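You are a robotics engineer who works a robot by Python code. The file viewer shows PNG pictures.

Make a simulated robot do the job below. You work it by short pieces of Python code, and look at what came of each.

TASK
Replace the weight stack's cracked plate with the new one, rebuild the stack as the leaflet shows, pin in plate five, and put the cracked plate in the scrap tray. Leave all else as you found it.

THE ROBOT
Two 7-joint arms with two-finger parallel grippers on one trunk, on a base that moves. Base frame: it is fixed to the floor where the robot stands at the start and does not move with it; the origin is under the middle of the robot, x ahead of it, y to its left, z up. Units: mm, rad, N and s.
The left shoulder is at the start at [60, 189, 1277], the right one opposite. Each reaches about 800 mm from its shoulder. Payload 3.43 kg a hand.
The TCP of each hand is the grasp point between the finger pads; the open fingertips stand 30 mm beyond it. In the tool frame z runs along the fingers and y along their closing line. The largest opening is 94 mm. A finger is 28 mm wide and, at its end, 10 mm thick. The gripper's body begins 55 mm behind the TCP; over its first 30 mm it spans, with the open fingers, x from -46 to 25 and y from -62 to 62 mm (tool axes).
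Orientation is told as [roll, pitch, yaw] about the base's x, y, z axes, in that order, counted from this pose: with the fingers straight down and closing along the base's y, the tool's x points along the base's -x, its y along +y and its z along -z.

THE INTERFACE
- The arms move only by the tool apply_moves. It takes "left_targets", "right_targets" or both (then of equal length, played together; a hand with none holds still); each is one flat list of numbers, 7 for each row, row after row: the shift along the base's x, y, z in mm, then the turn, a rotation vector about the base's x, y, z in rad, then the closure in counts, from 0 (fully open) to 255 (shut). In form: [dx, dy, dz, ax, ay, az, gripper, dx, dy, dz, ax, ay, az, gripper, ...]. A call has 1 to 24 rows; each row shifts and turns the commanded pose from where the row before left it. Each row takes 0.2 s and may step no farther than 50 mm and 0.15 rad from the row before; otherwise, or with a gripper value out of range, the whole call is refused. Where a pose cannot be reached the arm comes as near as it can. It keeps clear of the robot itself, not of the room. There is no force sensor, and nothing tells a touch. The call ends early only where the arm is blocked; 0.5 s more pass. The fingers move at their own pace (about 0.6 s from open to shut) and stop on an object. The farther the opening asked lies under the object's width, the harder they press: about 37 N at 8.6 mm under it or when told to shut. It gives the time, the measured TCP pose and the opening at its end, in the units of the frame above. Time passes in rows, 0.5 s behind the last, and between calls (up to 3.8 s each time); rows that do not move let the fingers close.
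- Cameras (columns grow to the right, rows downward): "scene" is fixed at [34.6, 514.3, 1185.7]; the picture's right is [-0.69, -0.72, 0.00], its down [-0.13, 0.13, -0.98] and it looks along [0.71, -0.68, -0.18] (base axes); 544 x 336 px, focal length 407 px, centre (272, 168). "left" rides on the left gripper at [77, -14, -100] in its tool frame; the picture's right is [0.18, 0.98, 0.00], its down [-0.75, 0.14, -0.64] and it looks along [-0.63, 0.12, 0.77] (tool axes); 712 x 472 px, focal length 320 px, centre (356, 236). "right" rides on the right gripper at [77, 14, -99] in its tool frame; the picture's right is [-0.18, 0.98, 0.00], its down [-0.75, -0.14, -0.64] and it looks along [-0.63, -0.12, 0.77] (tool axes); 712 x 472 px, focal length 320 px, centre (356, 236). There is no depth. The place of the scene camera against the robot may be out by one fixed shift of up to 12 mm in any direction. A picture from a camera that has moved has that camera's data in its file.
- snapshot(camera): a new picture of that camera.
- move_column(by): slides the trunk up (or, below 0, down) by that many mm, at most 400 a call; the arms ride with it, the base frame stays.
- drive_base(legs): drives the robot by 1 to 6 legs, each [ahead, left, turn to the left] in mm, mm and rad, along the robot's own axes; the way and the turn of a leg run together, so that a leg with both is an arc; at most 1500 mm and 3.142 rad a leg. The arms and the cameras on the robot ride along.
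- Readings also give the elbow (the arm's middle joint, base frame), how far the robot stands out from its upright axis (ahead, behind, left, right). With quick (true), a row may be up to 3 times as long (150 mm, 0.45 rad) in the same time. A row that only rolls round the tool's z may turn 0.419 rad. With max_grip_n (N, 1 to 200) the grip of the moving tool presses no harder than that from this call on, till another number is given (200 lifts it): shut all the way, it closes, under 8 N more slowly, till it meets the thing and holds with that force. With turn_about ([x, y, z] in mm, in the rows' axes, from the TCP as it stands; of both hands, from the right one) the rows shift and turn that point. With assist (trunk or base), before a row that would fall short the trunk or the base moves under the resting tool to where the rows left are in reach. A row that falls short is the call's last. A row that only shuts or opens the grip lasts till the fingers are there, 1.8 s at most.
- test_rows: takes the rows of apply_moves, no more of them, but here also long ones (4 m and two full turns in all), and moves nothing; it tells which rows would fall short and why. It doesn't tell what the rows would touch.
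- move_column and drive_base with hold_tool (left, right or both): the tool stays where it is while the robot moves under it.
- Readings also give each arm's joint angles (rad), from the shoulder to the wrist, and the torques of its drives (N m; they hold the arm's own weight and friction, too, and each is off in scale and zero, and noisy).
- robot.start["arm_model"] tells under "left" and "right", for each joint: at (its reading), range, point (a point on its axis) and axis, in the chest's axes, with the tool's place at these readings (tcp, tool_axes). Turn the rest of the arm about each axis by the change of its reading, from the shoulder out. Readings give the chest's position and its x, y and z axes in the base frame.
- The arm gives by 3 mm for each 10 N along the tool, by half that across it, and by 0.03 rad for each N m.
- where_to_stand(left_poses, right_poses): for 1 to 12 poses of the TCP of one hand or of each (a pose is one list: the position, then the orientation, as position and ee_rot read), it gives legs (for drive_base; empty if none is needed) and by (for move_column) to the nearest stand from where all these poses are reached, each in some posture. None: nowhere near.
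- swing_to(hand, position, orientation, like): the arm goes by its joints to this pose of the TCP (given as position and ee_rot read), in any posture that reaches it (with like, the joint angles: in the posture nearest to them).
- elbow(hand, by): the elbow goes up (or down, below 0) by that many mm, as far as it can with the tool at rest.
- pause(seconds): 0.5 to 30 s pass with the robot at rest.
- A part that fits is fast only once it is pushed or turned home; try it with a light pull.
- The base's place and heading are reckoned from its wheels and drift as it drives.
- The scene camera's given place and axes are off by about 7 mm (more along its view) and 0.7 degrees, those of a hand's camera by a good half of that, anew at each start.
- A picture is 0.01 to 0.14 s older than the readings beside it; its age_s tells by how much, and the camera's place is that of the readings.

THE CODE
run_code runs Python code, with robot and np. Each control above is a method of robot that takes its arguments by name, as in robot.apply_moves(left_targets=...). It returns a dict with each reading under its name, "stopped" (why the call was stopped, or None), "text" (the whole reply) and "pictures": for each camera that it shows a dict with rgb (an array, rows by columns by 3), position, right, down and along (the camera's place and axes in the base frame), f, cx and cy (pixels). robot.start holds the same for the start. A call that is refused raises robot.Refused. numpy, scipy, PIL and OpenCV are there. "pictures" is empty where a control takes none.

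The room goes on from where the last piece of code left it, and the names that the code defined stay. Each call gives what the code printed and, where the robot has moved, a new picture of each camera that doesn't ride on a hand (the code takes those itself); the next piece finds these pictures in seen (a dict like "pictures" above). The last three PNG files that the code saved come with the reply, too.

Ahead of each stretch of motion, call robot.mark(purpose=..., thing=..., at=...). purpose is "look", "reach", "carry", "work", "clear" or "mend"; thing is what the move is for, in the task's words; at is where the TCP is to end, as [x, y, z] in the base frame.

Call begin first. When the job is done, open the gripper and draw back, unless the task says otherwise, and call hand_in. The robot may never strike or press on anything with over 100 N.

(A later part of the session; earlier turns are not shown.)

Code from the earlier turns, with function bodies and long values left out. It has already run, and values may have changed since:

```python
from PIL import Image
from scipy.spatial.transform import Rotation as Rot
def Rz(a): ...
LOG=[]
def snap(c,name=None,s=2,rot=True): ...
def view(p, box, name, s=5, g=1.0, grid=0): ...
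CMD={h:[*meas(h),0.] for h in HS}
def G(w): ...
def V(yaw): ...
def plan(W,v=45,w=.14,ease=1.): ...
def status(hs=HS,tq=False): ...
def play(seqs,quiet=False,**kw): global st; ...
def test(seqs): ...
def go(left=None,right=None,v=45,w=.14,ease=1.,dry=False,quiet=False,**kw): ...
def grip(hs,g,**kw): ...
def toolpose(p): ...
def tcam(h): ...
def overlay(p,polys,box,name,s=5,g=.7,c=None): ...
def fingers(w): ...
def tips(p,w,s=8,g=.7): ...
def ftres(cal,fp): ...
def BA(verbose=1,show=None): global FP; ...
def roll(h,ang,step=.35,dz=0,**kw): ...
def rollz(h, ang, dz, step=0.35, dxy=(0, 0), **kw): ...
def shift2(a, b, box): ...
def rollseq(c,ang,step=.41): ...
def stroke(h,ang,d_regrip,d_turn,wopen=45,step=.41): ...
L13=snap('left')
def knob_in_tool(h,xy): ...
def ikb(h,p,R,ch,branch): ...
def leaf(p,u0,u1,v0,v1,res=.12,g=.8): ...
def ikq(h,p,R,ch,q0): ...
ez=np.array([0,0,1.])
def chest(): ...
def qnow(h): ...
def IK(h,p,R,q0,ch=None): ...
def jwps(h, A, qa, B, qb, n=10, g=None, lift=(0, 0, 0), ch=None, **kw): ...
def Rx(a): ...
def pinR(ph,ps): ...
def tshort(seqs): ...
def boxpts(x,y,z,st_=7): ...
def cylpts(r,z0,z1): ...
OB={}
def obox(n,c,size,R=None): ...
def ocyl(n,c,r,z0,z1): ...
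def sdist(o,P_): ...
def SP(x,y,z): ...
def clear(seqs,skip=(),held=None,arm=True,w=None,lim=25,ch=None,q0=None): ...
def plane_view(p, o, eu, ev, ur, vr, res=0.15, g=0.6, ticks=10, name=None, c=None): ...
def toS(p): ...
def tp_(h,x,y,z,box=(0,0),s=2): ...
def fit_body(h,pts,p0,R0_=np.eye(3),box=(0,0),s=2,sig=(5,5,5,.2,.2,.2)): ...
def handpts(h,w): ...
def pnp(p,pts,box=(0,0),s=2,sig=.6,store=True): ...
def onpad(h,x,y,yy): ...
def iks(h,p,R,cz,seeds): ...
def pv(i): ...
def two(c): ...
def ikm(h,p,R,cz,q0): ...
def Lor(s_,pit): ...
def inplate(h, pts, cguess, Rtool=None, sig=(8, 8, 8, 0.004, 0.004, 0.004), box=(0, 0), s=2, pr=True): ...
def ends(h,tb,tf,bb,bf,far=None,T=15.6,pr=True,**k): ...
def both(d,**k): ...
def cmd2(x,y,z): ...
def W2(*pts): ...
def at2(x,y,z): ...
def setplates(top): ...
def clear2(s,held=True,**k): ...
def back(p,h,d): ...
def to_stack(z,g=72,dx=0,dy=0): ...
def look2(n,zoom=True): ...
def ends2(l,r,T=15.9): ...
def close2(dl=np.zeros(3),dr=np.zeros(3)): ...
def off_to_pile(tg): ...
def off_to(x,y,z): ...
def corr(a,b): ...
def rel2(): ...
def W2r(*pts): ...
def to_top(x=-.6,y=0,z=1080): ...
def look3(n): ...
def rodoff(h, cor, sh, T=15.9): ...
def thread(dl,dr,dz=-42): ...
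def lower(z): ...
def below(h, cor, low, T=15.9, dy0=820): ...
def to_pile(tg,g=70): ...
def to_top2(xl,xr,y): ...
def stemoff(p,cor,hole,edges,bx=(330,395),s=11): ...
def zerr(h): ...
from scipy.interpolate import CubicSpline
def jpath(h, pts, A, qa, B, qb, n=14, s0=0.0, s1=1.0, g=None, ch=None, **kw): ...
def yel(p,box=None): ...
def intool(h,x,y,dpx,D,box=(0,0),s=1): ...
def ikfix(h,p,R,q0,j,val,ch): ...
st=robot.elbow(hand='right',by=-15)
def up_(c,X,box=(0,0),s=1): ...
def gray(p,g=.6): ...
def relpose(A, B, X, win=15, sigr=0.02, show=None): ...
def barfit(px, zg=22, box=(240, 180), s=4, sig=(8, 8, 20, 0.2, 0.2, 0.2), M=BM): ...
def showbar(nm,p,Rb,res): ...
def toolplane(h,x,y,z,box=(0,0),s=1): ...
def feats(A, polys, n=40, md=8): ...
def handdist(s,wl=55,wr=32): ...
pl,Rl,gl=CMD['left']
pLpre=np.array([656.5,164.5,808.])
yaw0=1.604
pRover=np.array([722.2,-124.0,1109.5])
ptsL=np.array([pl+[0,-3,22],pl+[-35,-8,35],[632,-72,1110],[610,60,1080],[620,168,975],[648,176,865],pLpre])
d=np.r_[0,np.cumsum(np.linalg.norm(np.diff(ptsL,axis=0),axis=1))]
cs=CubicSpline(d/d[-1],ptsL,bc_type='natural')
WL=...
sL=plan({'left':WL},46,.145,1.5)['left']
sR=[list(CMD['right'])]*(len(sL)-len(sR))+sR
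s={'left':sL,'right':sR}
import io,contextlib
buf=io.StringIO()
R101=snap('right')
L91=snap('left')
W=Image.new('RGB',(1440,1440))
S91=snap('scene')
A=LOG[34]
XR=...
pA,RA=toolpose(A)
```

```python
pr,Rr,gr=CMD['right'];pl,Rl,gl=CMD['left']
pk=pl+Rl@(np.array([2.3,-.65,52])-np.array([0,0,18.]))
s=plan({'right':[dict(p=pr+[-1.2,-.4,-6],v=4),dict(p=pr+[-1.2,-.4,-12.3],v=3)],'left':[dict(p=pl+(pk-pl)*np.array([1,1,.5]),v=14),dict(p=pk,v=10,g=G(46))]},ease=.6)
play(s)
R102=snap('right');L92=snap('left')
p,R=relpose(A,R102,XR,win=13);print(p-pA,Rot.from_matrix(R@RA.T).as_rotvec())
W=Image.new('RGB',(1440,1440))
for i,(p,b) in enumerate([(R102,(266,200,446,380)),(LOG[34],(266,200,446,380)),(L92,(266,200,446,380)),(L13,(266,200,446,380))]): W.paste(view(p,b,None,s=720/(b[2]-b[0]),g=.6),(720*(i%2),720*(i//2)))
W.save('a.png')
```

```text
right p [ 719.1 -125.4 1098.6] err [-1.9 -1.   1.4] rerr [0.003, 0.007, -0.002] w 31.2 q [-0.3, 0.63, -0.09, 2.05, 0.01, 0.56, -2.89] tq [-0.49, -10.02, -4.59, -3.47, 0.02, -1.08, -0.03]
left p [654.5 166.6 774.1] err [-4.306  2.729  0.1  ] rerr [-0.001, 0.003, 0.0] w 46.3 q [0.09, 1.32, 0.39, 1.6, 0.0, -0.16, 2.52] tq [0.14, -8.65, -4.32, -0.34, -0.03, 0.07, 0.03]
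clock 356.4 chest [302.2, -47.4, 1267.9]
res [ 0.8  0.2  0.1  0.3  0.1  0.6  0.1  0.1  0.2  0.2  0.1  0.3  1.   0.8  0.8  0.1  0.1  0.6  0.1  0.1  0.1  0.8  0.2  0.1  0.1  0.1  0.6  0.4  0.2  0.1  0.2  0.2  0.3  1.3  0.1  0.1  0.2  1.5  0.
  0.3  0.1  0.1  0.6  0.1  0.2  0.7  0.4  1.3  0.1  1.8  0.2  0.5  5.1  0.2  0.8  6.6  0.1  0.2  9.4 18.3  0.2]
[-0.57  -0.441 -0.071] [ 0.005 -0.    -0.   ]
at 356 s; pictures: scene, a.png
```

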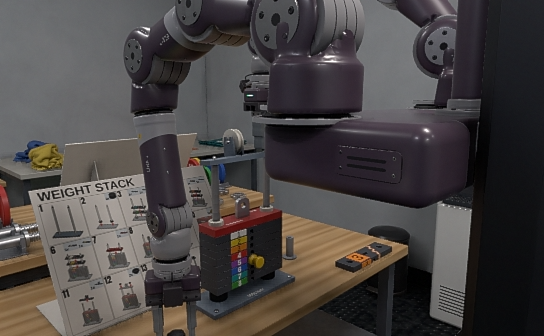

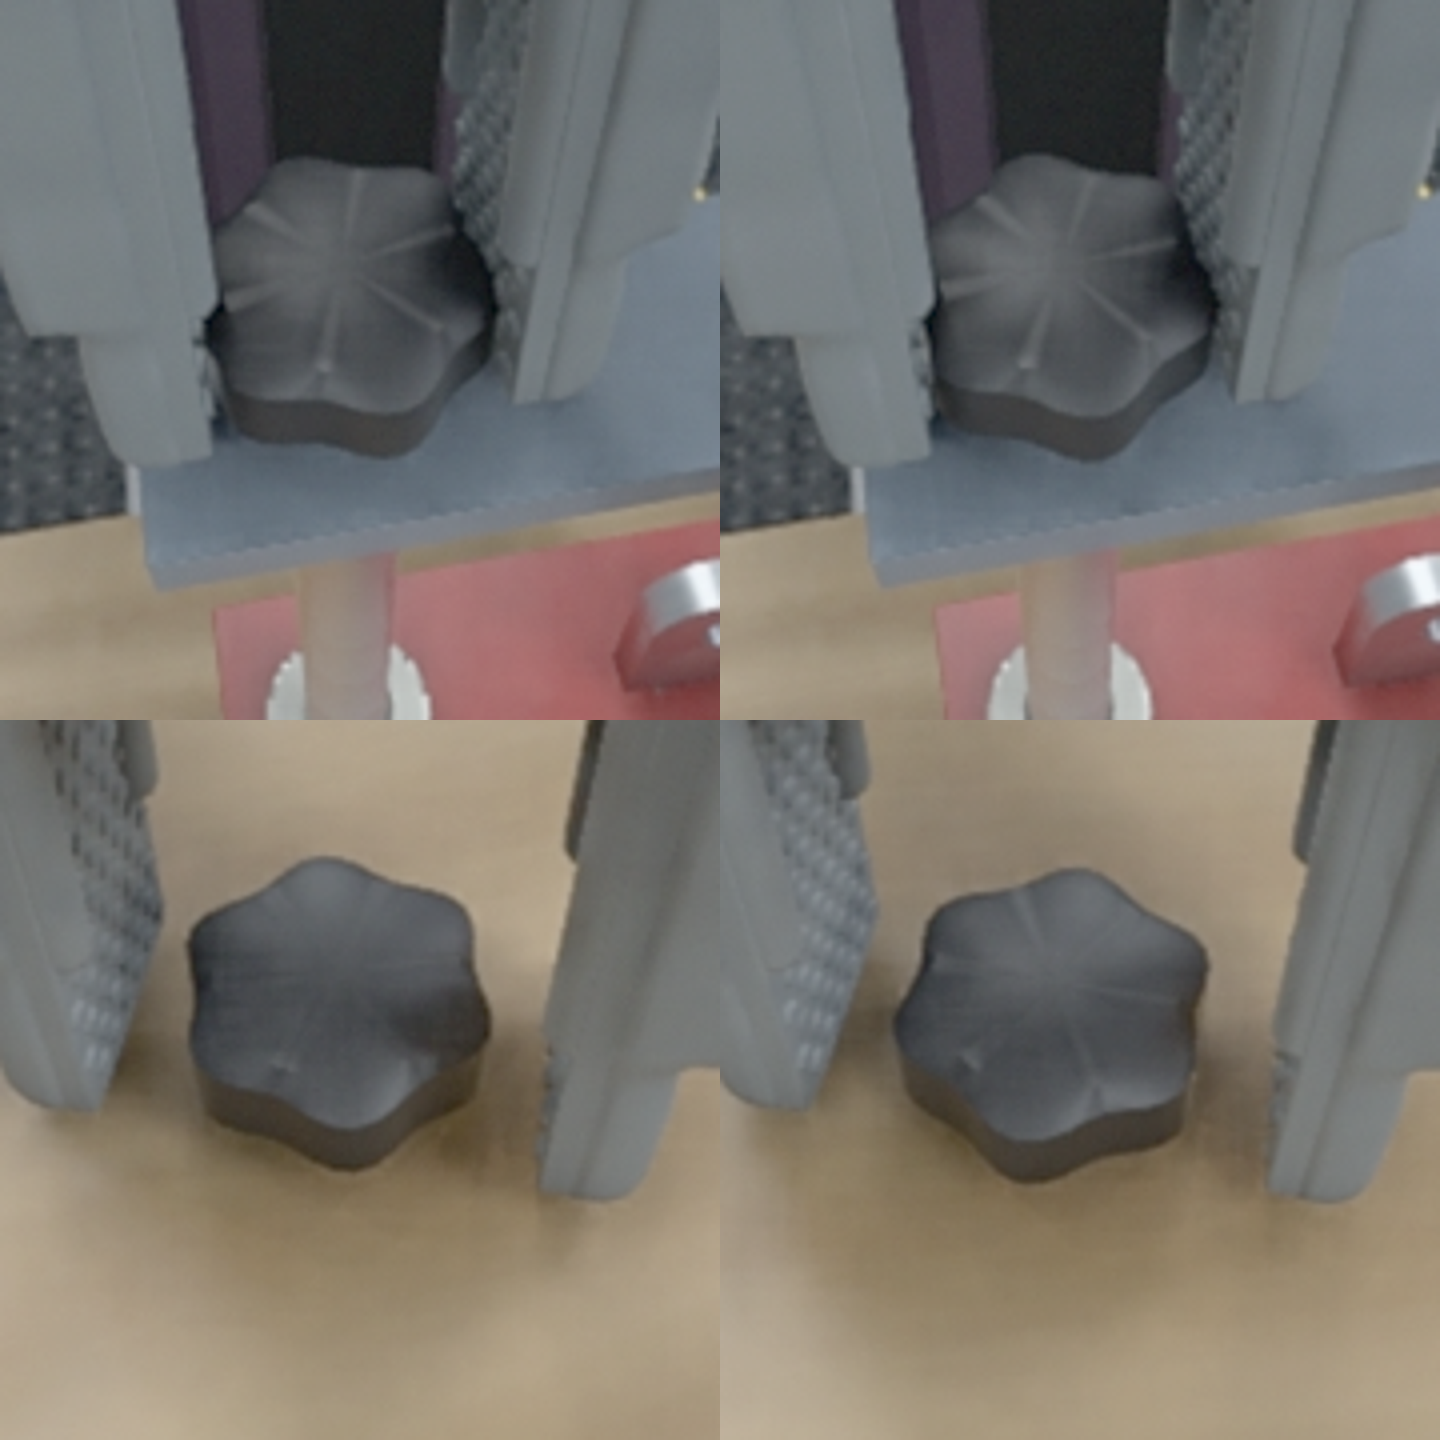

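```python
def rollrows(c,ang,d,step=.35):
    n=int(np.ceil((abs(ang)-.14)/step))+2;wts=np.ones(n)*step;wts[0]=wts[-1]=step/2;k=n//2;wts[k]=0;wts*=(abs(ang)-.14)/wts.sum();wts[k]=.14;a=np.cumsum(wts)*np.sign(ang)
    p,R,g=c;return [[p+(np.array(d) if i>=k else 0),Rz(x)@R,g] for i,x in enumerate(a)]
pr,Rr,gr=CMD['right'];pl,Rl,gl=CMD['left']
robot.mark(purpose='work',thing='right knob',at=[722.,-126.,1094.])
sR=[[pr+[-.4,0,0],Rz(-.1)@Rr,255]];sR+=rollrows(sR[0],-5.6,[0,0,-1.0],.33)
sL=[[pl,Rl,255]]*len(sR)
play({'right':sR,'left':sL})
R103=snap('right','b.png');L93=snap('left')
W=Image.new('RGB',(1440,720))
for i,(p,b) in enumerate([(R103,(266,200,446,380)),(L93,(266,200,446,380))]): W.paste(view(p,b,None,s=720/(b[2]-b[0]),g=.6),(720*(i%2),720*(i//2)))
W.save('a.png')
```

```text
right p [ 719.2 -126.4 1097.8] err [-1.4 -2.   1.6] rerr [-0.002, 0.007, 0.006] w 31.2 q [-0.3, 0.55, 0.06, 1.97, -0.0, 0.56, 2.81] tq [-1.65, -9.21, -4.66, -3.27, 0.14, -0.55, 0.0]
left p [654.8 166.5 774.3] err [-4.006  2.629  0.3  ] rerr [-0.001, 0.005, 0.002] w 31.2 q [0.09, 1.32, 0.39, 1.6, -0.0, -0.16, 2.52] tq [-0.38, -8.16, -4.25, -0.16, 0.05, -0.02, -0.08]
clock 360.8 chest [302.7, -47.6, 1267.9]
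at 361 s; pictures: scene, b.png, a.png
```

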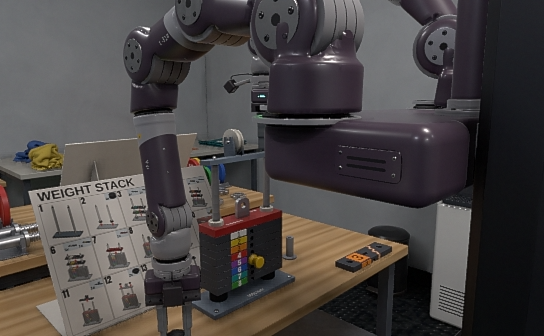

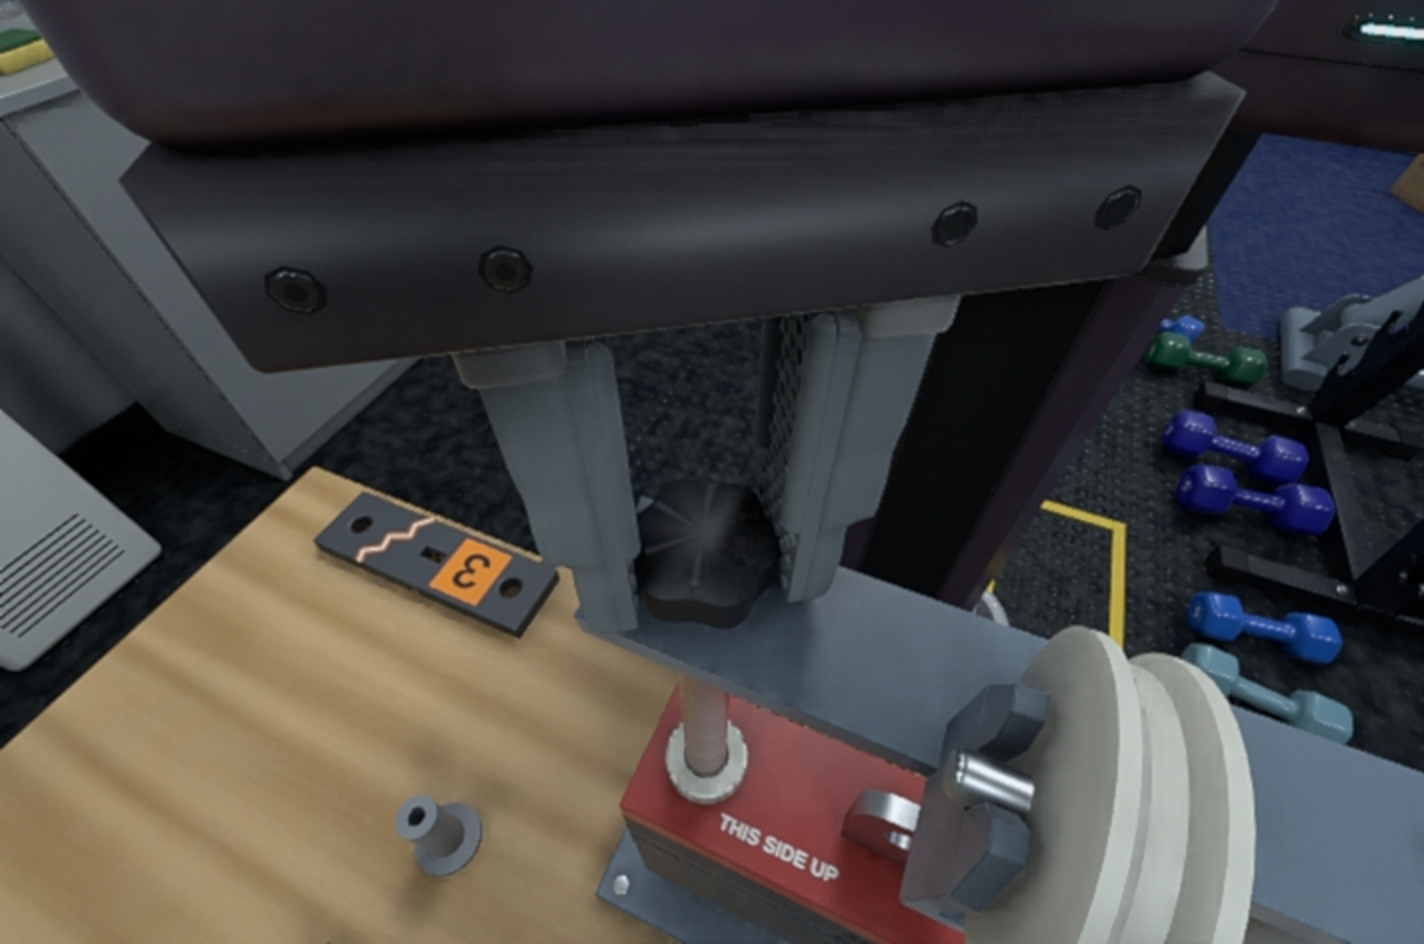

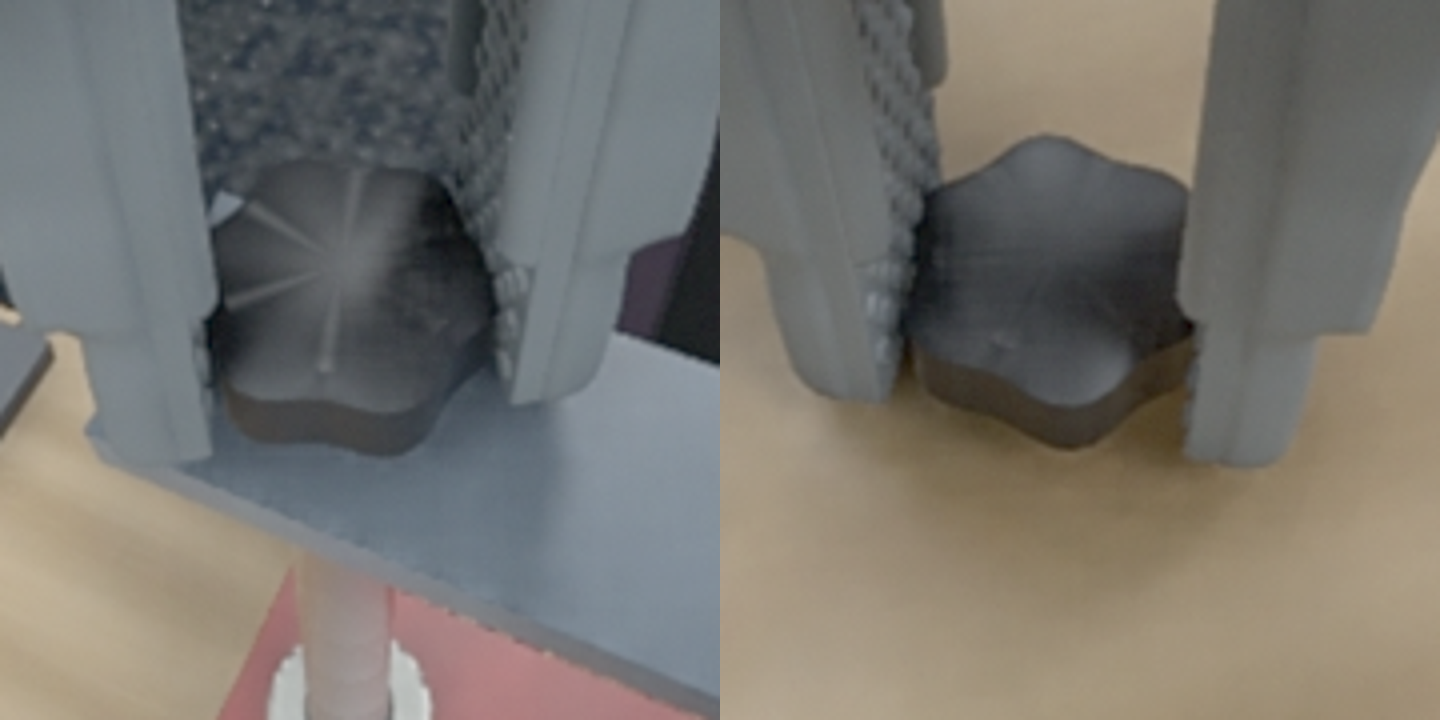

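```python
def regrip_rows(c,ang,d,wopen=46,step=.41):
    p,R,g=c;q=[[p,R,G(wopen)]];p=p+np.array(d);q.append([p,Rz(np.sign(ang)*.13)@R,G(wopen)])
    q+=rollseq(q[-1],ang-np.sign(ang)*.13,step);q.append(list(q[-1]));return q
def turn_rows(c,ang,d,step=.41):
    p,R,g=c;q=[[p+np.array(d),Rz(np.sign(ang)*.13)@R,255]];return q+rollseq(q[-1],ang-np.sign(ang)*.13,step)
A5=5*np.pi/3
pl,Rl,gl=CMD['left'];pLwait=np.array([700,170,1118.])
sR=regrip_rows(CMD['right'],A5,[-.3,.2,1.6])
sL=plan({'left':[dict(p=pl+[0,0,40],v=16,r=15),dict(p=[672,176,1040],r=50,v=30),dict(p=pLwait,v=26)]},ease=1.5)['left']
OB.pop('knobL',None);clear({'left':sL},w=32,lim=30);print(len(sL),len(sR))
sL+= [list(sL[-1])]*(len(sR)-len(sL));assert len(sL)==len(sR)
play({'right':sR,'left':sL})
R104=snap('right');view(R104,(266,200,446,380),'a.png',s=5,g=.6)
```

```text
left 15 rows; near: {'finger/table': (10.1, 1)} ik 0.0 [0.08, 0.41, 0.1, 2.09, -0.0, 0.54, 2.52]
15 17
right p [ 719.  -126.  1097.3] err [-1.3 -1.8 -0.5] rerr [-0.002, 0.001, 0.003] w 46.2 q [-0.3, 0.51, 0.16, 1.92, 0.0, 0.55, -2.42] tq [-0.06, -11.96, -5.73, -3.05, 0.01, -0.07, 0.01]
left p [ 697.9  172.4 1118.6] err [-2.1  2.4  0.6] rerr [-0.001, 0.005, 0.0] w 31.2 q [0.09, 0.38, 0.17, 2.07, 0.0, 0.54, 2.51] tq [-0.24, -6.49, -5.54, -4.64, 0.03, -0.09, -0.04]
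clock 364.4 chest [302.1, -47.4, 1274.0]
at 364 s; pictures: scene, a.png
```

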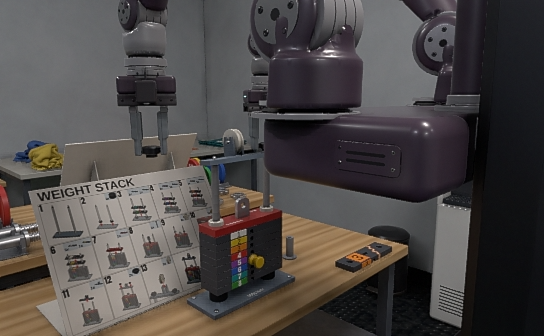

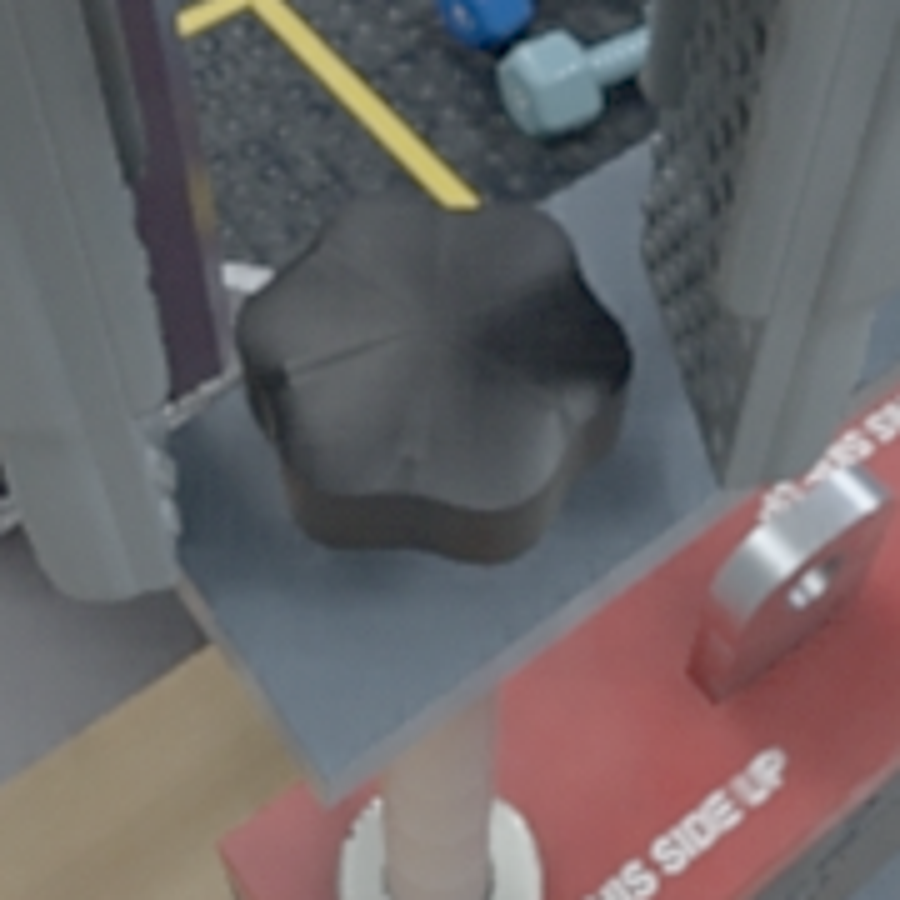

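```python
XR3=feats(R103,[([(315,400),(345,345),(450,400),(440,450)],([0,0,919.8],ez)),([(155,270),(180,245),(280,290),(260,320)],([0,0,755.7],ez)),([(195,395),(245,395),(245,440),(195,440)],([0,0,770],ez)),([(570,160),(690,160),(690,370),(570,330)],([0,0,40],ez))],n=14,md=6)
p103,R103_=toolpose(R103)
def quiet(f,*a,**k):
    with contextlib.redirect_stdout(io.StringIO()): return f(*a,**k)
def rcheck(B):
    p,R=quiet(relpose,R103,B,XR3,win=13);print('vs stroke 1',p-p103,Rot.from_matrix(R@R103_.T).as_rotvec())
h='right';c=CMD[h]
play({h:[[c[0],c[1],255]]+turn_rows(c,-A5,[0,0,-1.3])})
R105=snap('right');rcheck(R105)
W=Image.new('RGB',(1440,720))
for i,(p,b) in enumerate([(R103,(266,200,446,380)),(R105,(266,200,446,380))]): W.paste(view(p,b,None,s=720/(b[2]-b[0]),g=.6),(720*(i%2),720*(i//2)))
W.save('a.png')
```

```text
right p [ 720.1 -127.2 1096.1] err [-0.2 -3.  -0.4] rerr [-0.005, 0.002, -0.002] w 31.5 q [-0.3, 0.47, 0.24, 1.87, -0.01, 0.56, 2.83] tq [-1.55, -12.18, -6.14, -3.7, 0.36, -0.32, 0.02]
clock 368.3 chest [301.8, -47.9, 1274.0]
vs stroke 1 [-0.153  0.051 -2.413] [-0.004 -0.002 -0.013]
at 368 s; pictures: scene, a.png
```

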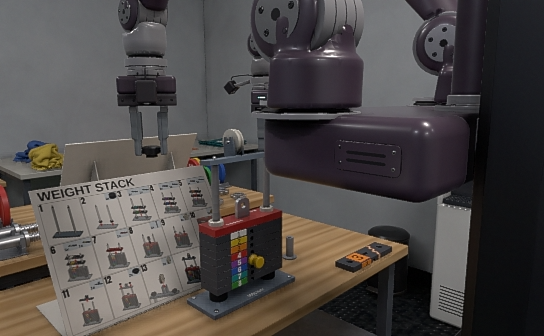

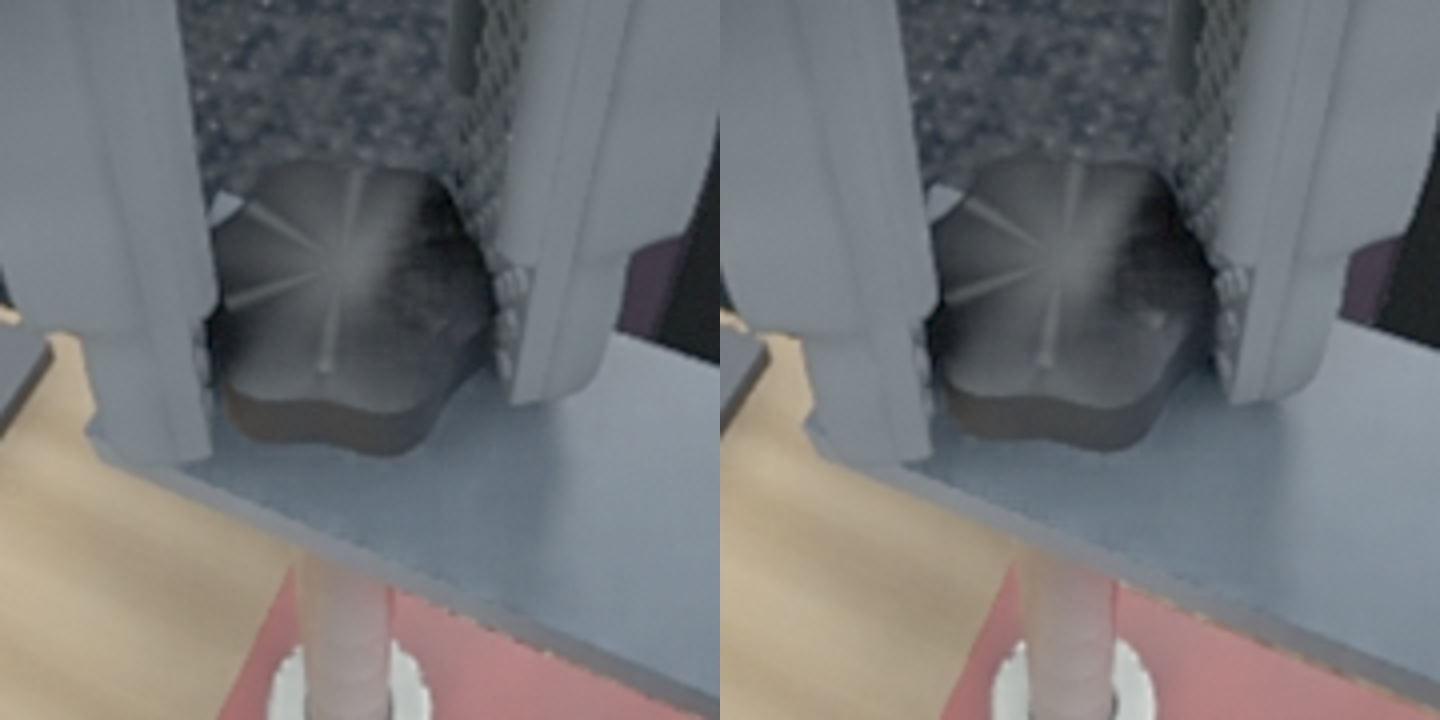

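```python
h='right'
def onestroke(h,ang,dre,dt,step=.41):
    q=regrip_rows(CMD[h],-ang,dre);q.append([q[-1][0],q[-1][1],255]);play({h:q},quiet=True)
    play({h:turn_rows(CMD[h],ang,dt,step)})
onestroke(h,-A5,[0,0,.6],[0,0,-1.2]);R106=snap('right');rcheck(R106)
if abs(st['right_joint torques'][6])<.2:
    onestroke(h,-A5,[0,0,.1],[0,0,-1.2]);R107=snap('right');rcheck(R107)
else: R107=R106
W=Image.new('RGB',(1440,1440))
for i,(p,b) in enumerate([(R106,(266,200,446,380)),(R107,(266,200,446,380)),(R106,(430,290,670,472)),(R107,(430,290,670,472))]): W.paste(view(p,b,None,s=720/(b[2]-b[0]),g=.6),(720*(i%2),720*(i//2)))
W.save('a.png')
```

```text
right p [ 720.7 -126.7 1095.9] err [ 0.4 -2.5  0. ] rerr [-0.004, -0.001, 0.002] w 31.5 q [-0.3, 0.43, 0.34, 1.81, -0.01, 0.56, 2.83] tq [-1.09, -11.43, -6.04, -2.9, 0.06, 0.24, -0.05]
clock 376.1 chest [302.9, -46.7, 1278.9]
vs stroke 1 [ 0.242  0.3   -3.025] [-0.002 -0.004 -0.006]
right p [ 720.2 -127.4 1095. ] err [-0.1 -3.2  0.2] rerr [-0.007, -0.001, 0.001] w 31.4 q [-0.3, 0.41, 0.41, 1.77, -0.01, 0.55, 2.83] tq [-1.29, -11.5, -6.67, -3.86, 0.46, -0.32, -0.04]
clock 383.9 chest [302.4, -47.9, 1283.2]
vs stroke 1 [-0.178  0.04  -4.051] [-0.003 -0.005 -0.006]
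at 384 s; pictures: scene, a.png
```

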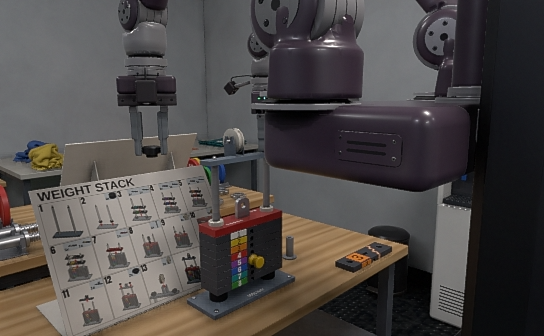

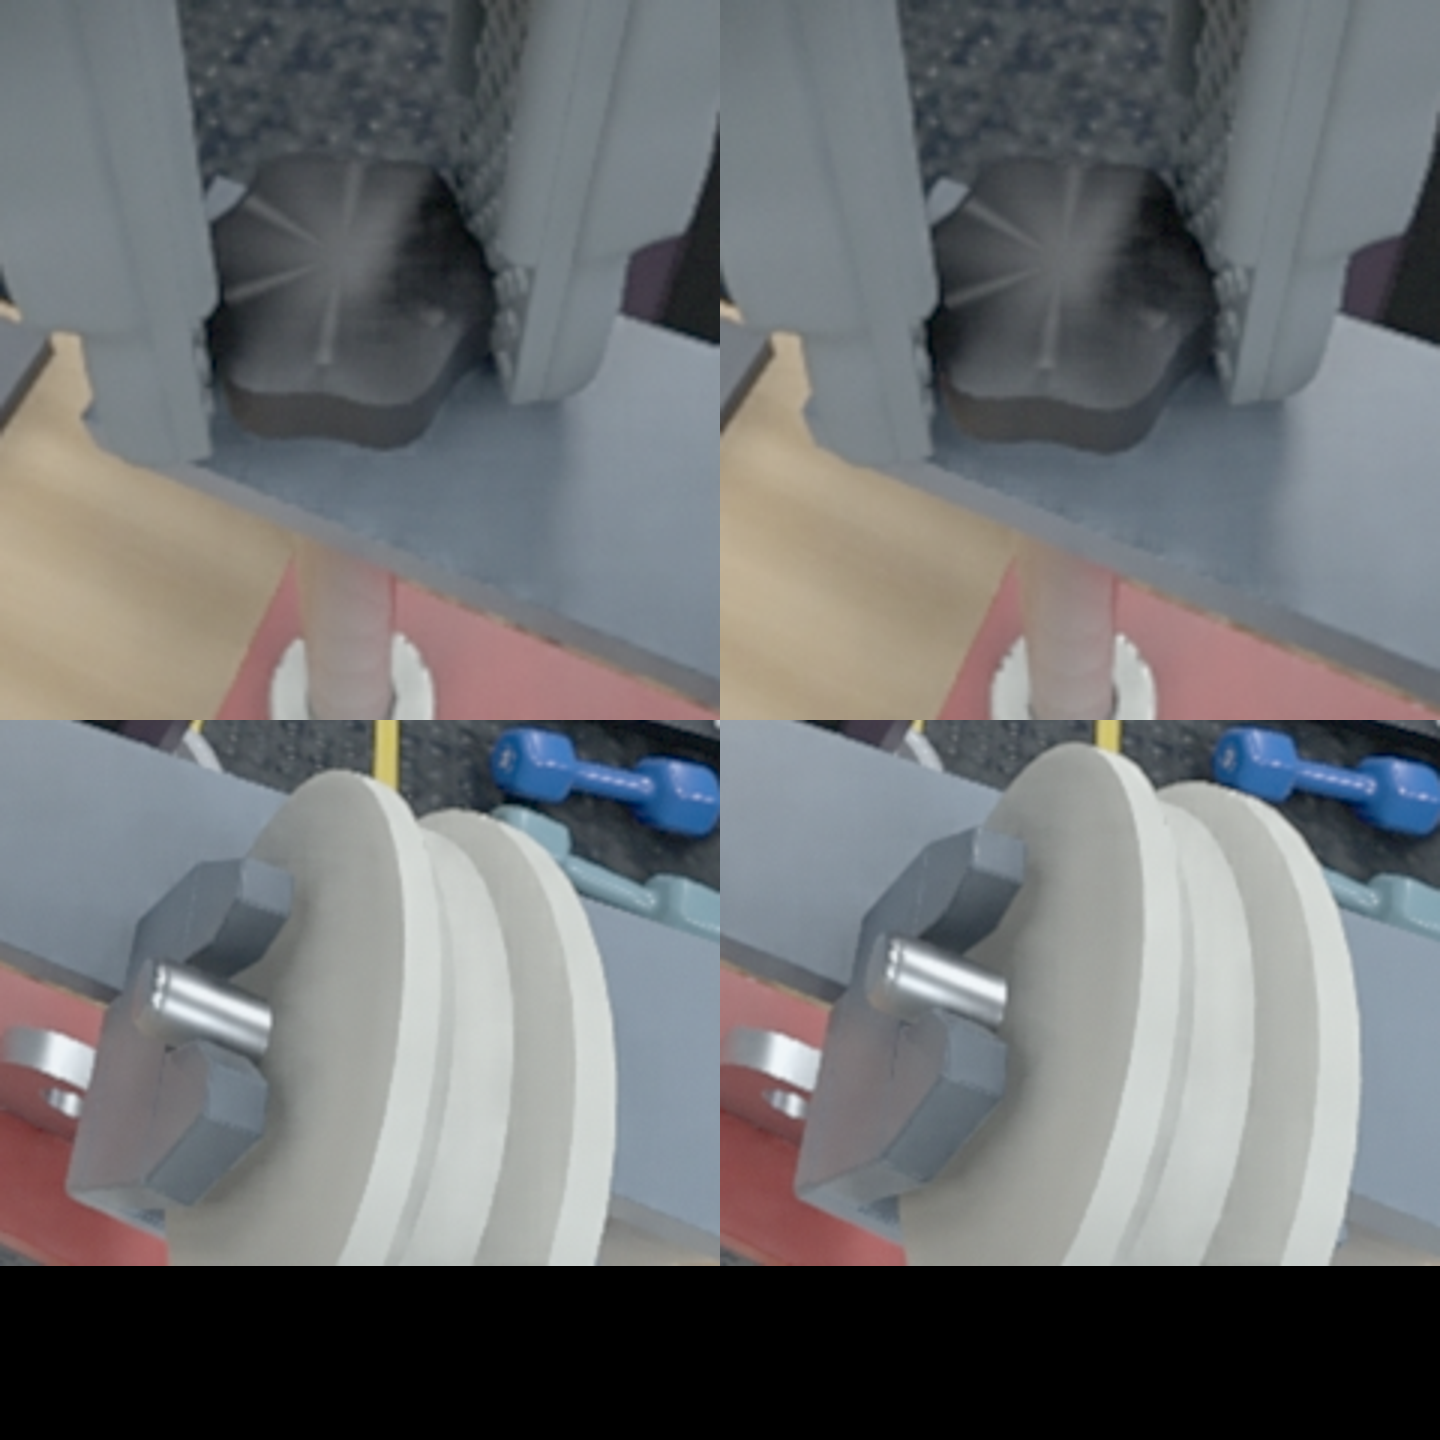

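```python
h='right'
q=regrip_rows(CMD[h],A5,[0,0,.2]);q.append([q[-1][0],q[-1][1],255]);play({h:q},quiet=True)
R108=snap('right')
play({h:turn_rows(CMD[h],-3.0,[0,0,-.9],.36)})
tot=3.0
while tot<5.0 and abs(st['right_joint torques'][6])<.25 and st['right_grip_width']<32.3:
    c=CMD[h];play({h:[[c[0],Rz(-.2)@c[1],255],[c[0],Rz(-.4)@c[1],255]]});tot+=.4
print(tot)
R109=snap('right','b.png')
W=Image.new('RGB',(1440,720))
for i,(p,b) in enumerate([(R108,(266,200,446,380)),(R109,(266,200,446,380))]): W.paste(view(p,b,None,s=720/(b[2]-b[0]),g=.6),(720*(i%2),720*(i//2)))
W.save('a.png')
```

```text
right p [ 721.5 -126.  1093.2] err [ 1.2 -1.8 -0.9] rerr [-0.002, -0.0, -0.002] w 31.4 q [-0.3, 0.39, 0.46, 1.74, -0.0, 0.56, 0.59] tq [-1.46, -11.41, -5.49, -1.59, 0.52, 0.74, -0.02]
clock 391.1 chest [304.7, -46.5, 1284.3]
right p [ 721.3 -126.2 1093.2] err [ 1.  -2.  -0.9] rerr [-0.001, -0.003, -0.005] w 31.4 q [-0.3, 0.38, 0.46, 1.74, -0.0, 0.55, 0.99] tq [-1.47, -11.22, -5.09, -1.38, 0.59, 0.81, -0.04]
clock 391.8 chest [304.8, -46.4, 1284.3]
right p [ 721.1 -126.3 1093.1] err [ 0.8 -2.1 -1. ] rerr [-0.0, -0.006, -0.002] w 31.4 q [-0.3, 0.38, 0.46, 1.74, -0.0, 0.55, 1.39] tq [-1.91, -11.16, -5.44, -1.97, 0.79, 0.36, 0.08]
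clock 392.6 chest [304.3, -46.7, 1284.3]
right p [ 720.2 -127.1 1093.6] err [-0.1 -2.9 -0.5] rerr [0.002, -0.006, 0.008] w 31.4 q [-0.3, 0.38, 0.46, 1.74, -0.0, 0.55, 1.78] tq [-1.43, -11.18, -5.63, -2.15, 0.75, 0.44, 0.19]
clock 393.3 chest [304.2, -46.7, 1284.3]
right p [ 720.  -126.8 1093.6] err [-0.3 -2.6 -0.5] rerr [-0.005, 0.001, 0.008] w 31.4 q [-0.3, 0.38, 0.46, 1.74, -0.01, 0.56, 2.19] tq [-1.65, -10.9, -5.86, -2.45, 0.86, 0.61, 0.2]
clock 394.0 chest [304.3, -46.6, 1284.3]
right p [ 720.  -126.6 1093.6] err [-0.3 -2.4 -0.5] rerr [-0.007, 0.002, 0.011] w 31.4 q [-0.3, 0.38, 0.47, 1.73, -0.01, 0.56, 2.58] tq [-0.59, -11.08, -6.1, -2.67, 0.6, 0.3, 0.3]
clock 394.7 chest [303.7, -47.0, 1283.8]
5.000000000000001
at 395 s; pictures: scene, b.png, a.png
```

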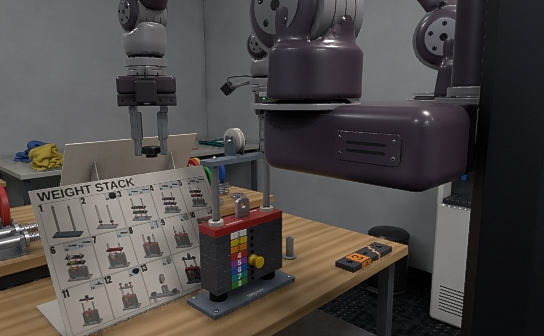

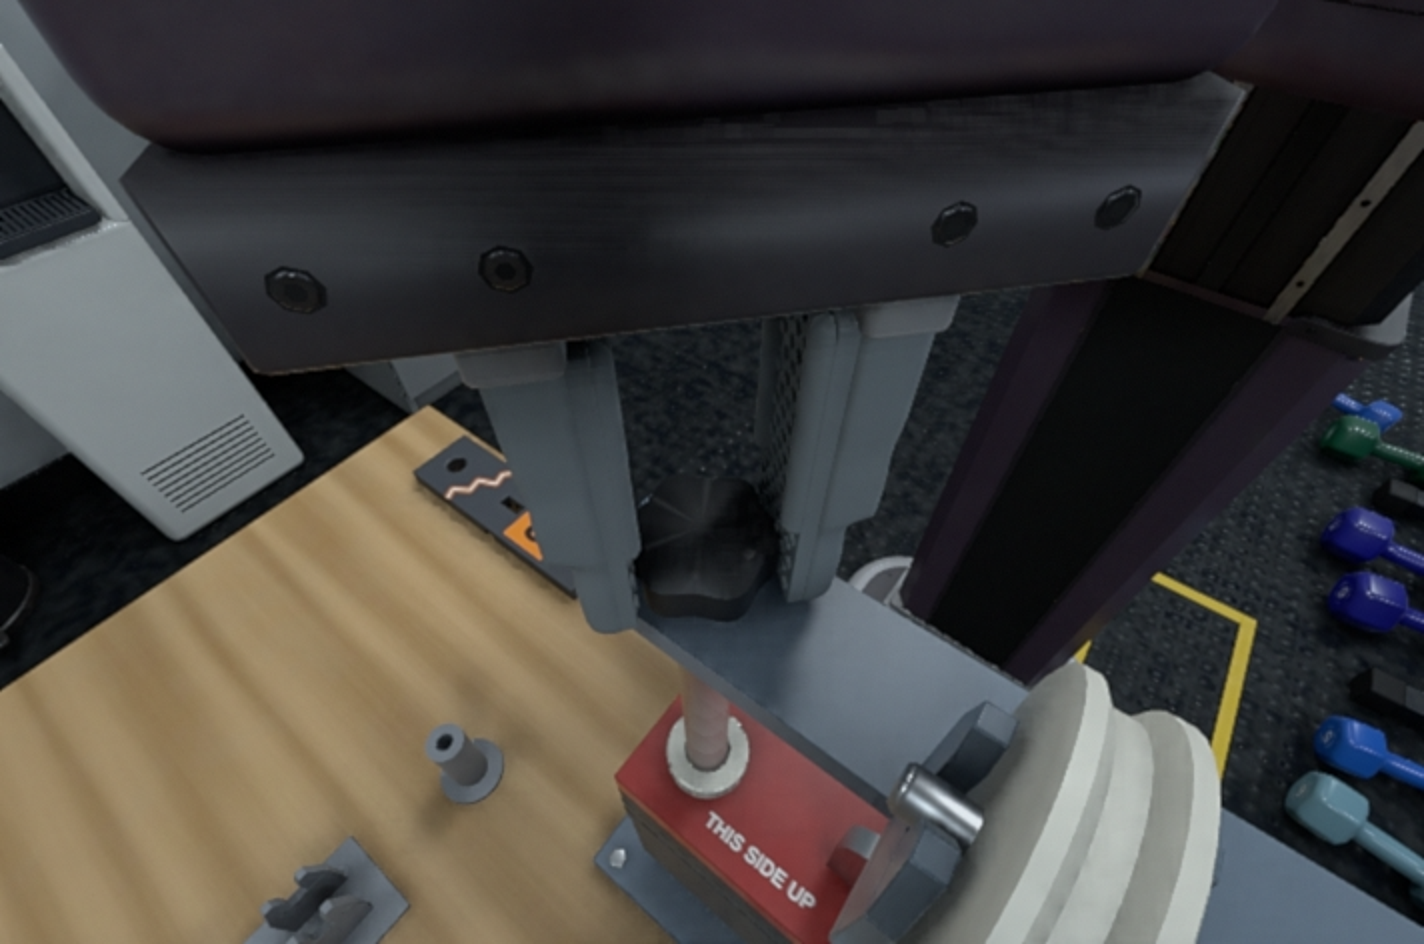

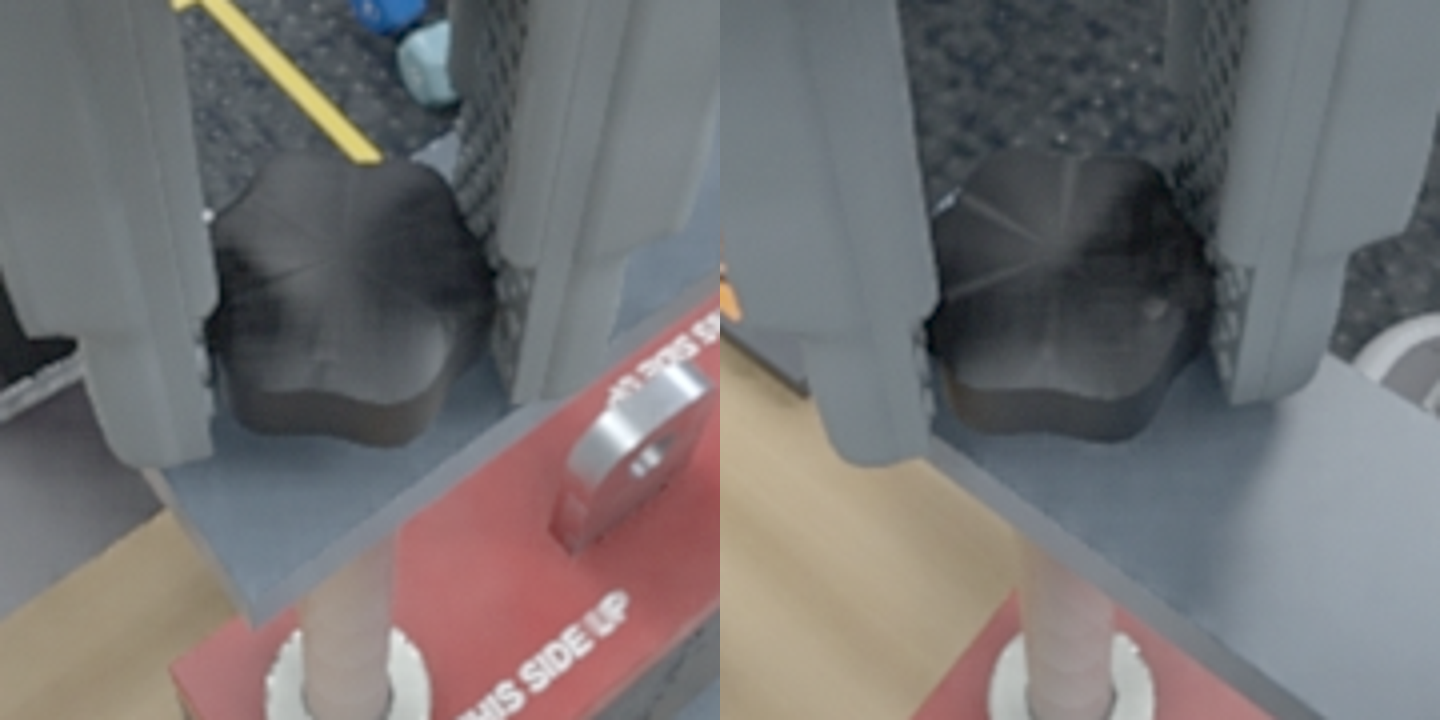

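```python
h='right';c=CMD[h]
play({h:[[c[0],Rz(-.17)@c[1],255],[c[0],Rz(-.34)@c[1],255]]})
R110=snap('right')
W=Image.new('RGB',(1440,1440))
for i,(p,b) in enumerate([(R109,(296,220,416,340)),(R110,(296,220,416,340)),(LOG[30],(296,220,416,340)),(R108,(296,220,416,340))]): W.paste(view(p,b,None,s=720/(b[2]-b[0]),g=.5),(720*(i%2),720*(i//2)))
W.save('a.png')
S110=snap('scene');view(S110,(190,120,290,190),'s.png',s=11,g=.7)
```

```text
right p [ 721.  -125.9 1093.1] err [ 0.7 -1.7 -1. ] rerr [-0.003, -0.002, 0.01] w 31.2 q [-0.3, 0.38, 0.47, 1.73, -0.01, 0.56, 2.92] tq [-1.37, -11.13, -5.84, -2.32, 1.01, 0.41, 0.32]
clock 395.4 chest [304.2, -47.5, 1283.8]
at 395 s; pictures: scene, a.png, s.png
```

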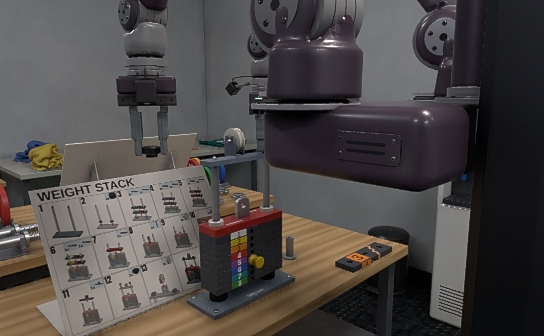

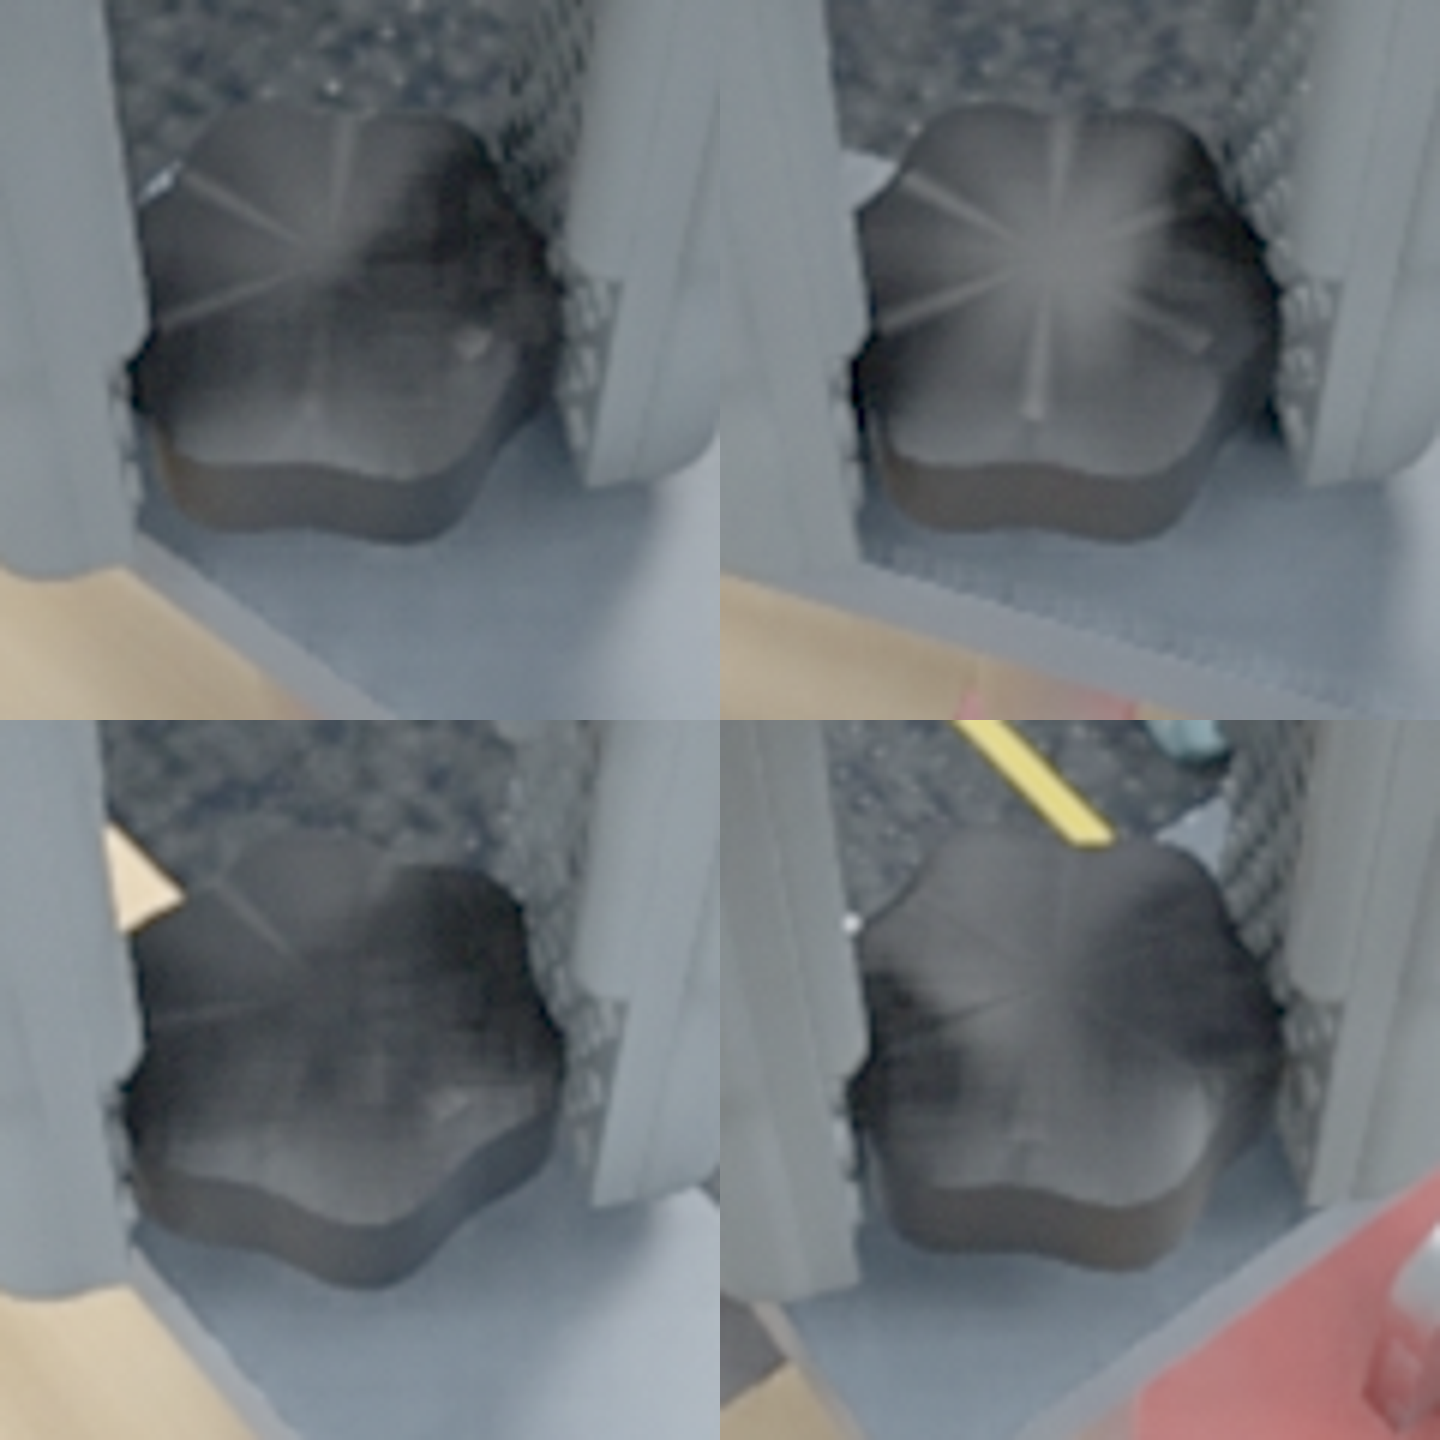

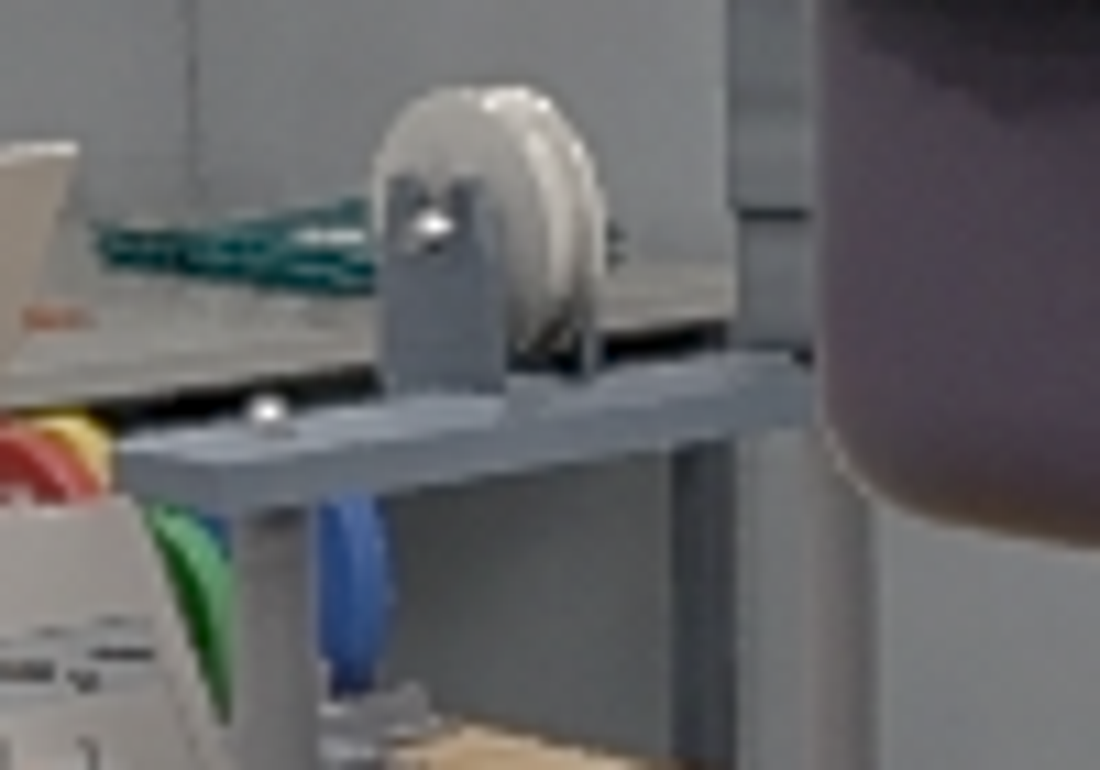

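```python
h='right'
q=regrip_rows(CMD[h],2*np.pi/3+.25,[-.6,0,.6]);q.append([q[-1][0],q[-1][1],255]);play({h:q})
R111=snap('right');RS_=[R111];tot=0
while tot<2.0 and abs(st['right_joint torques'][6])<.55:
    c=CMD[h];play({h:[[c[0],Rz(-.15)@c[1],255],[c[0],Rz(-.4)@c[1],255],[c[0],Rz(-.5)@c[1],255]]});tot+=.5;RS_.append(snap('right'))
    if tot>=1: break
print(tot)
W=Image.new('RGB',(1440,480))
for i,p in enumerate(RS_): W.paste(view(p,(296,220,416,340),None,s=4,g=.5),(480*i,0))
W.save('a.png')
```

```text
right p [ 719.4 -125.5 1095. ] err [-0.3 -1.3  0.3] rerr [0.001, 0.001, 0.005] w 31.6 q [-0.3, 0.38, 0.48, 1.73, 0.0, 0.56, 0.57] tq [-0.03, -10.68, -5.91, -3.22, -0.21, -0.16, 0.01]
clock 398.8 chest [302.4, -47.2, 1283.7]
right p [ 719.8 -126.3 1095.5] err [ 0.1 -2.1  0.8] rerr [0.001, 0.003, 0.012] w 31.1 q [-0.3, 0.37, 0.48, 1.73, 0.0, 0.56, 1.06] tq [1.72, -11.11, -6.2, -2.91, 0.42, 0.22, 0.44]
clock 399.8 chest [302.7, -46.3, 1284.7]
right p [ 720.4 -125.4 1095.8] err [ 0.7 -1.2  1.1] rerr [0.003, -0.0, 0.024] w 31.2 q [-0.3, 0.37, 0.48, 1.72, 0.0, 0.56, 1.55] tq [1.48, -11.14, -5.94, -2.39, 0.56, 0.5, 0.55]
clock 400.7 chest [302.8, -46.6, 1284.7]
1.0
at 401 s; pictures: scene, a.png
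```

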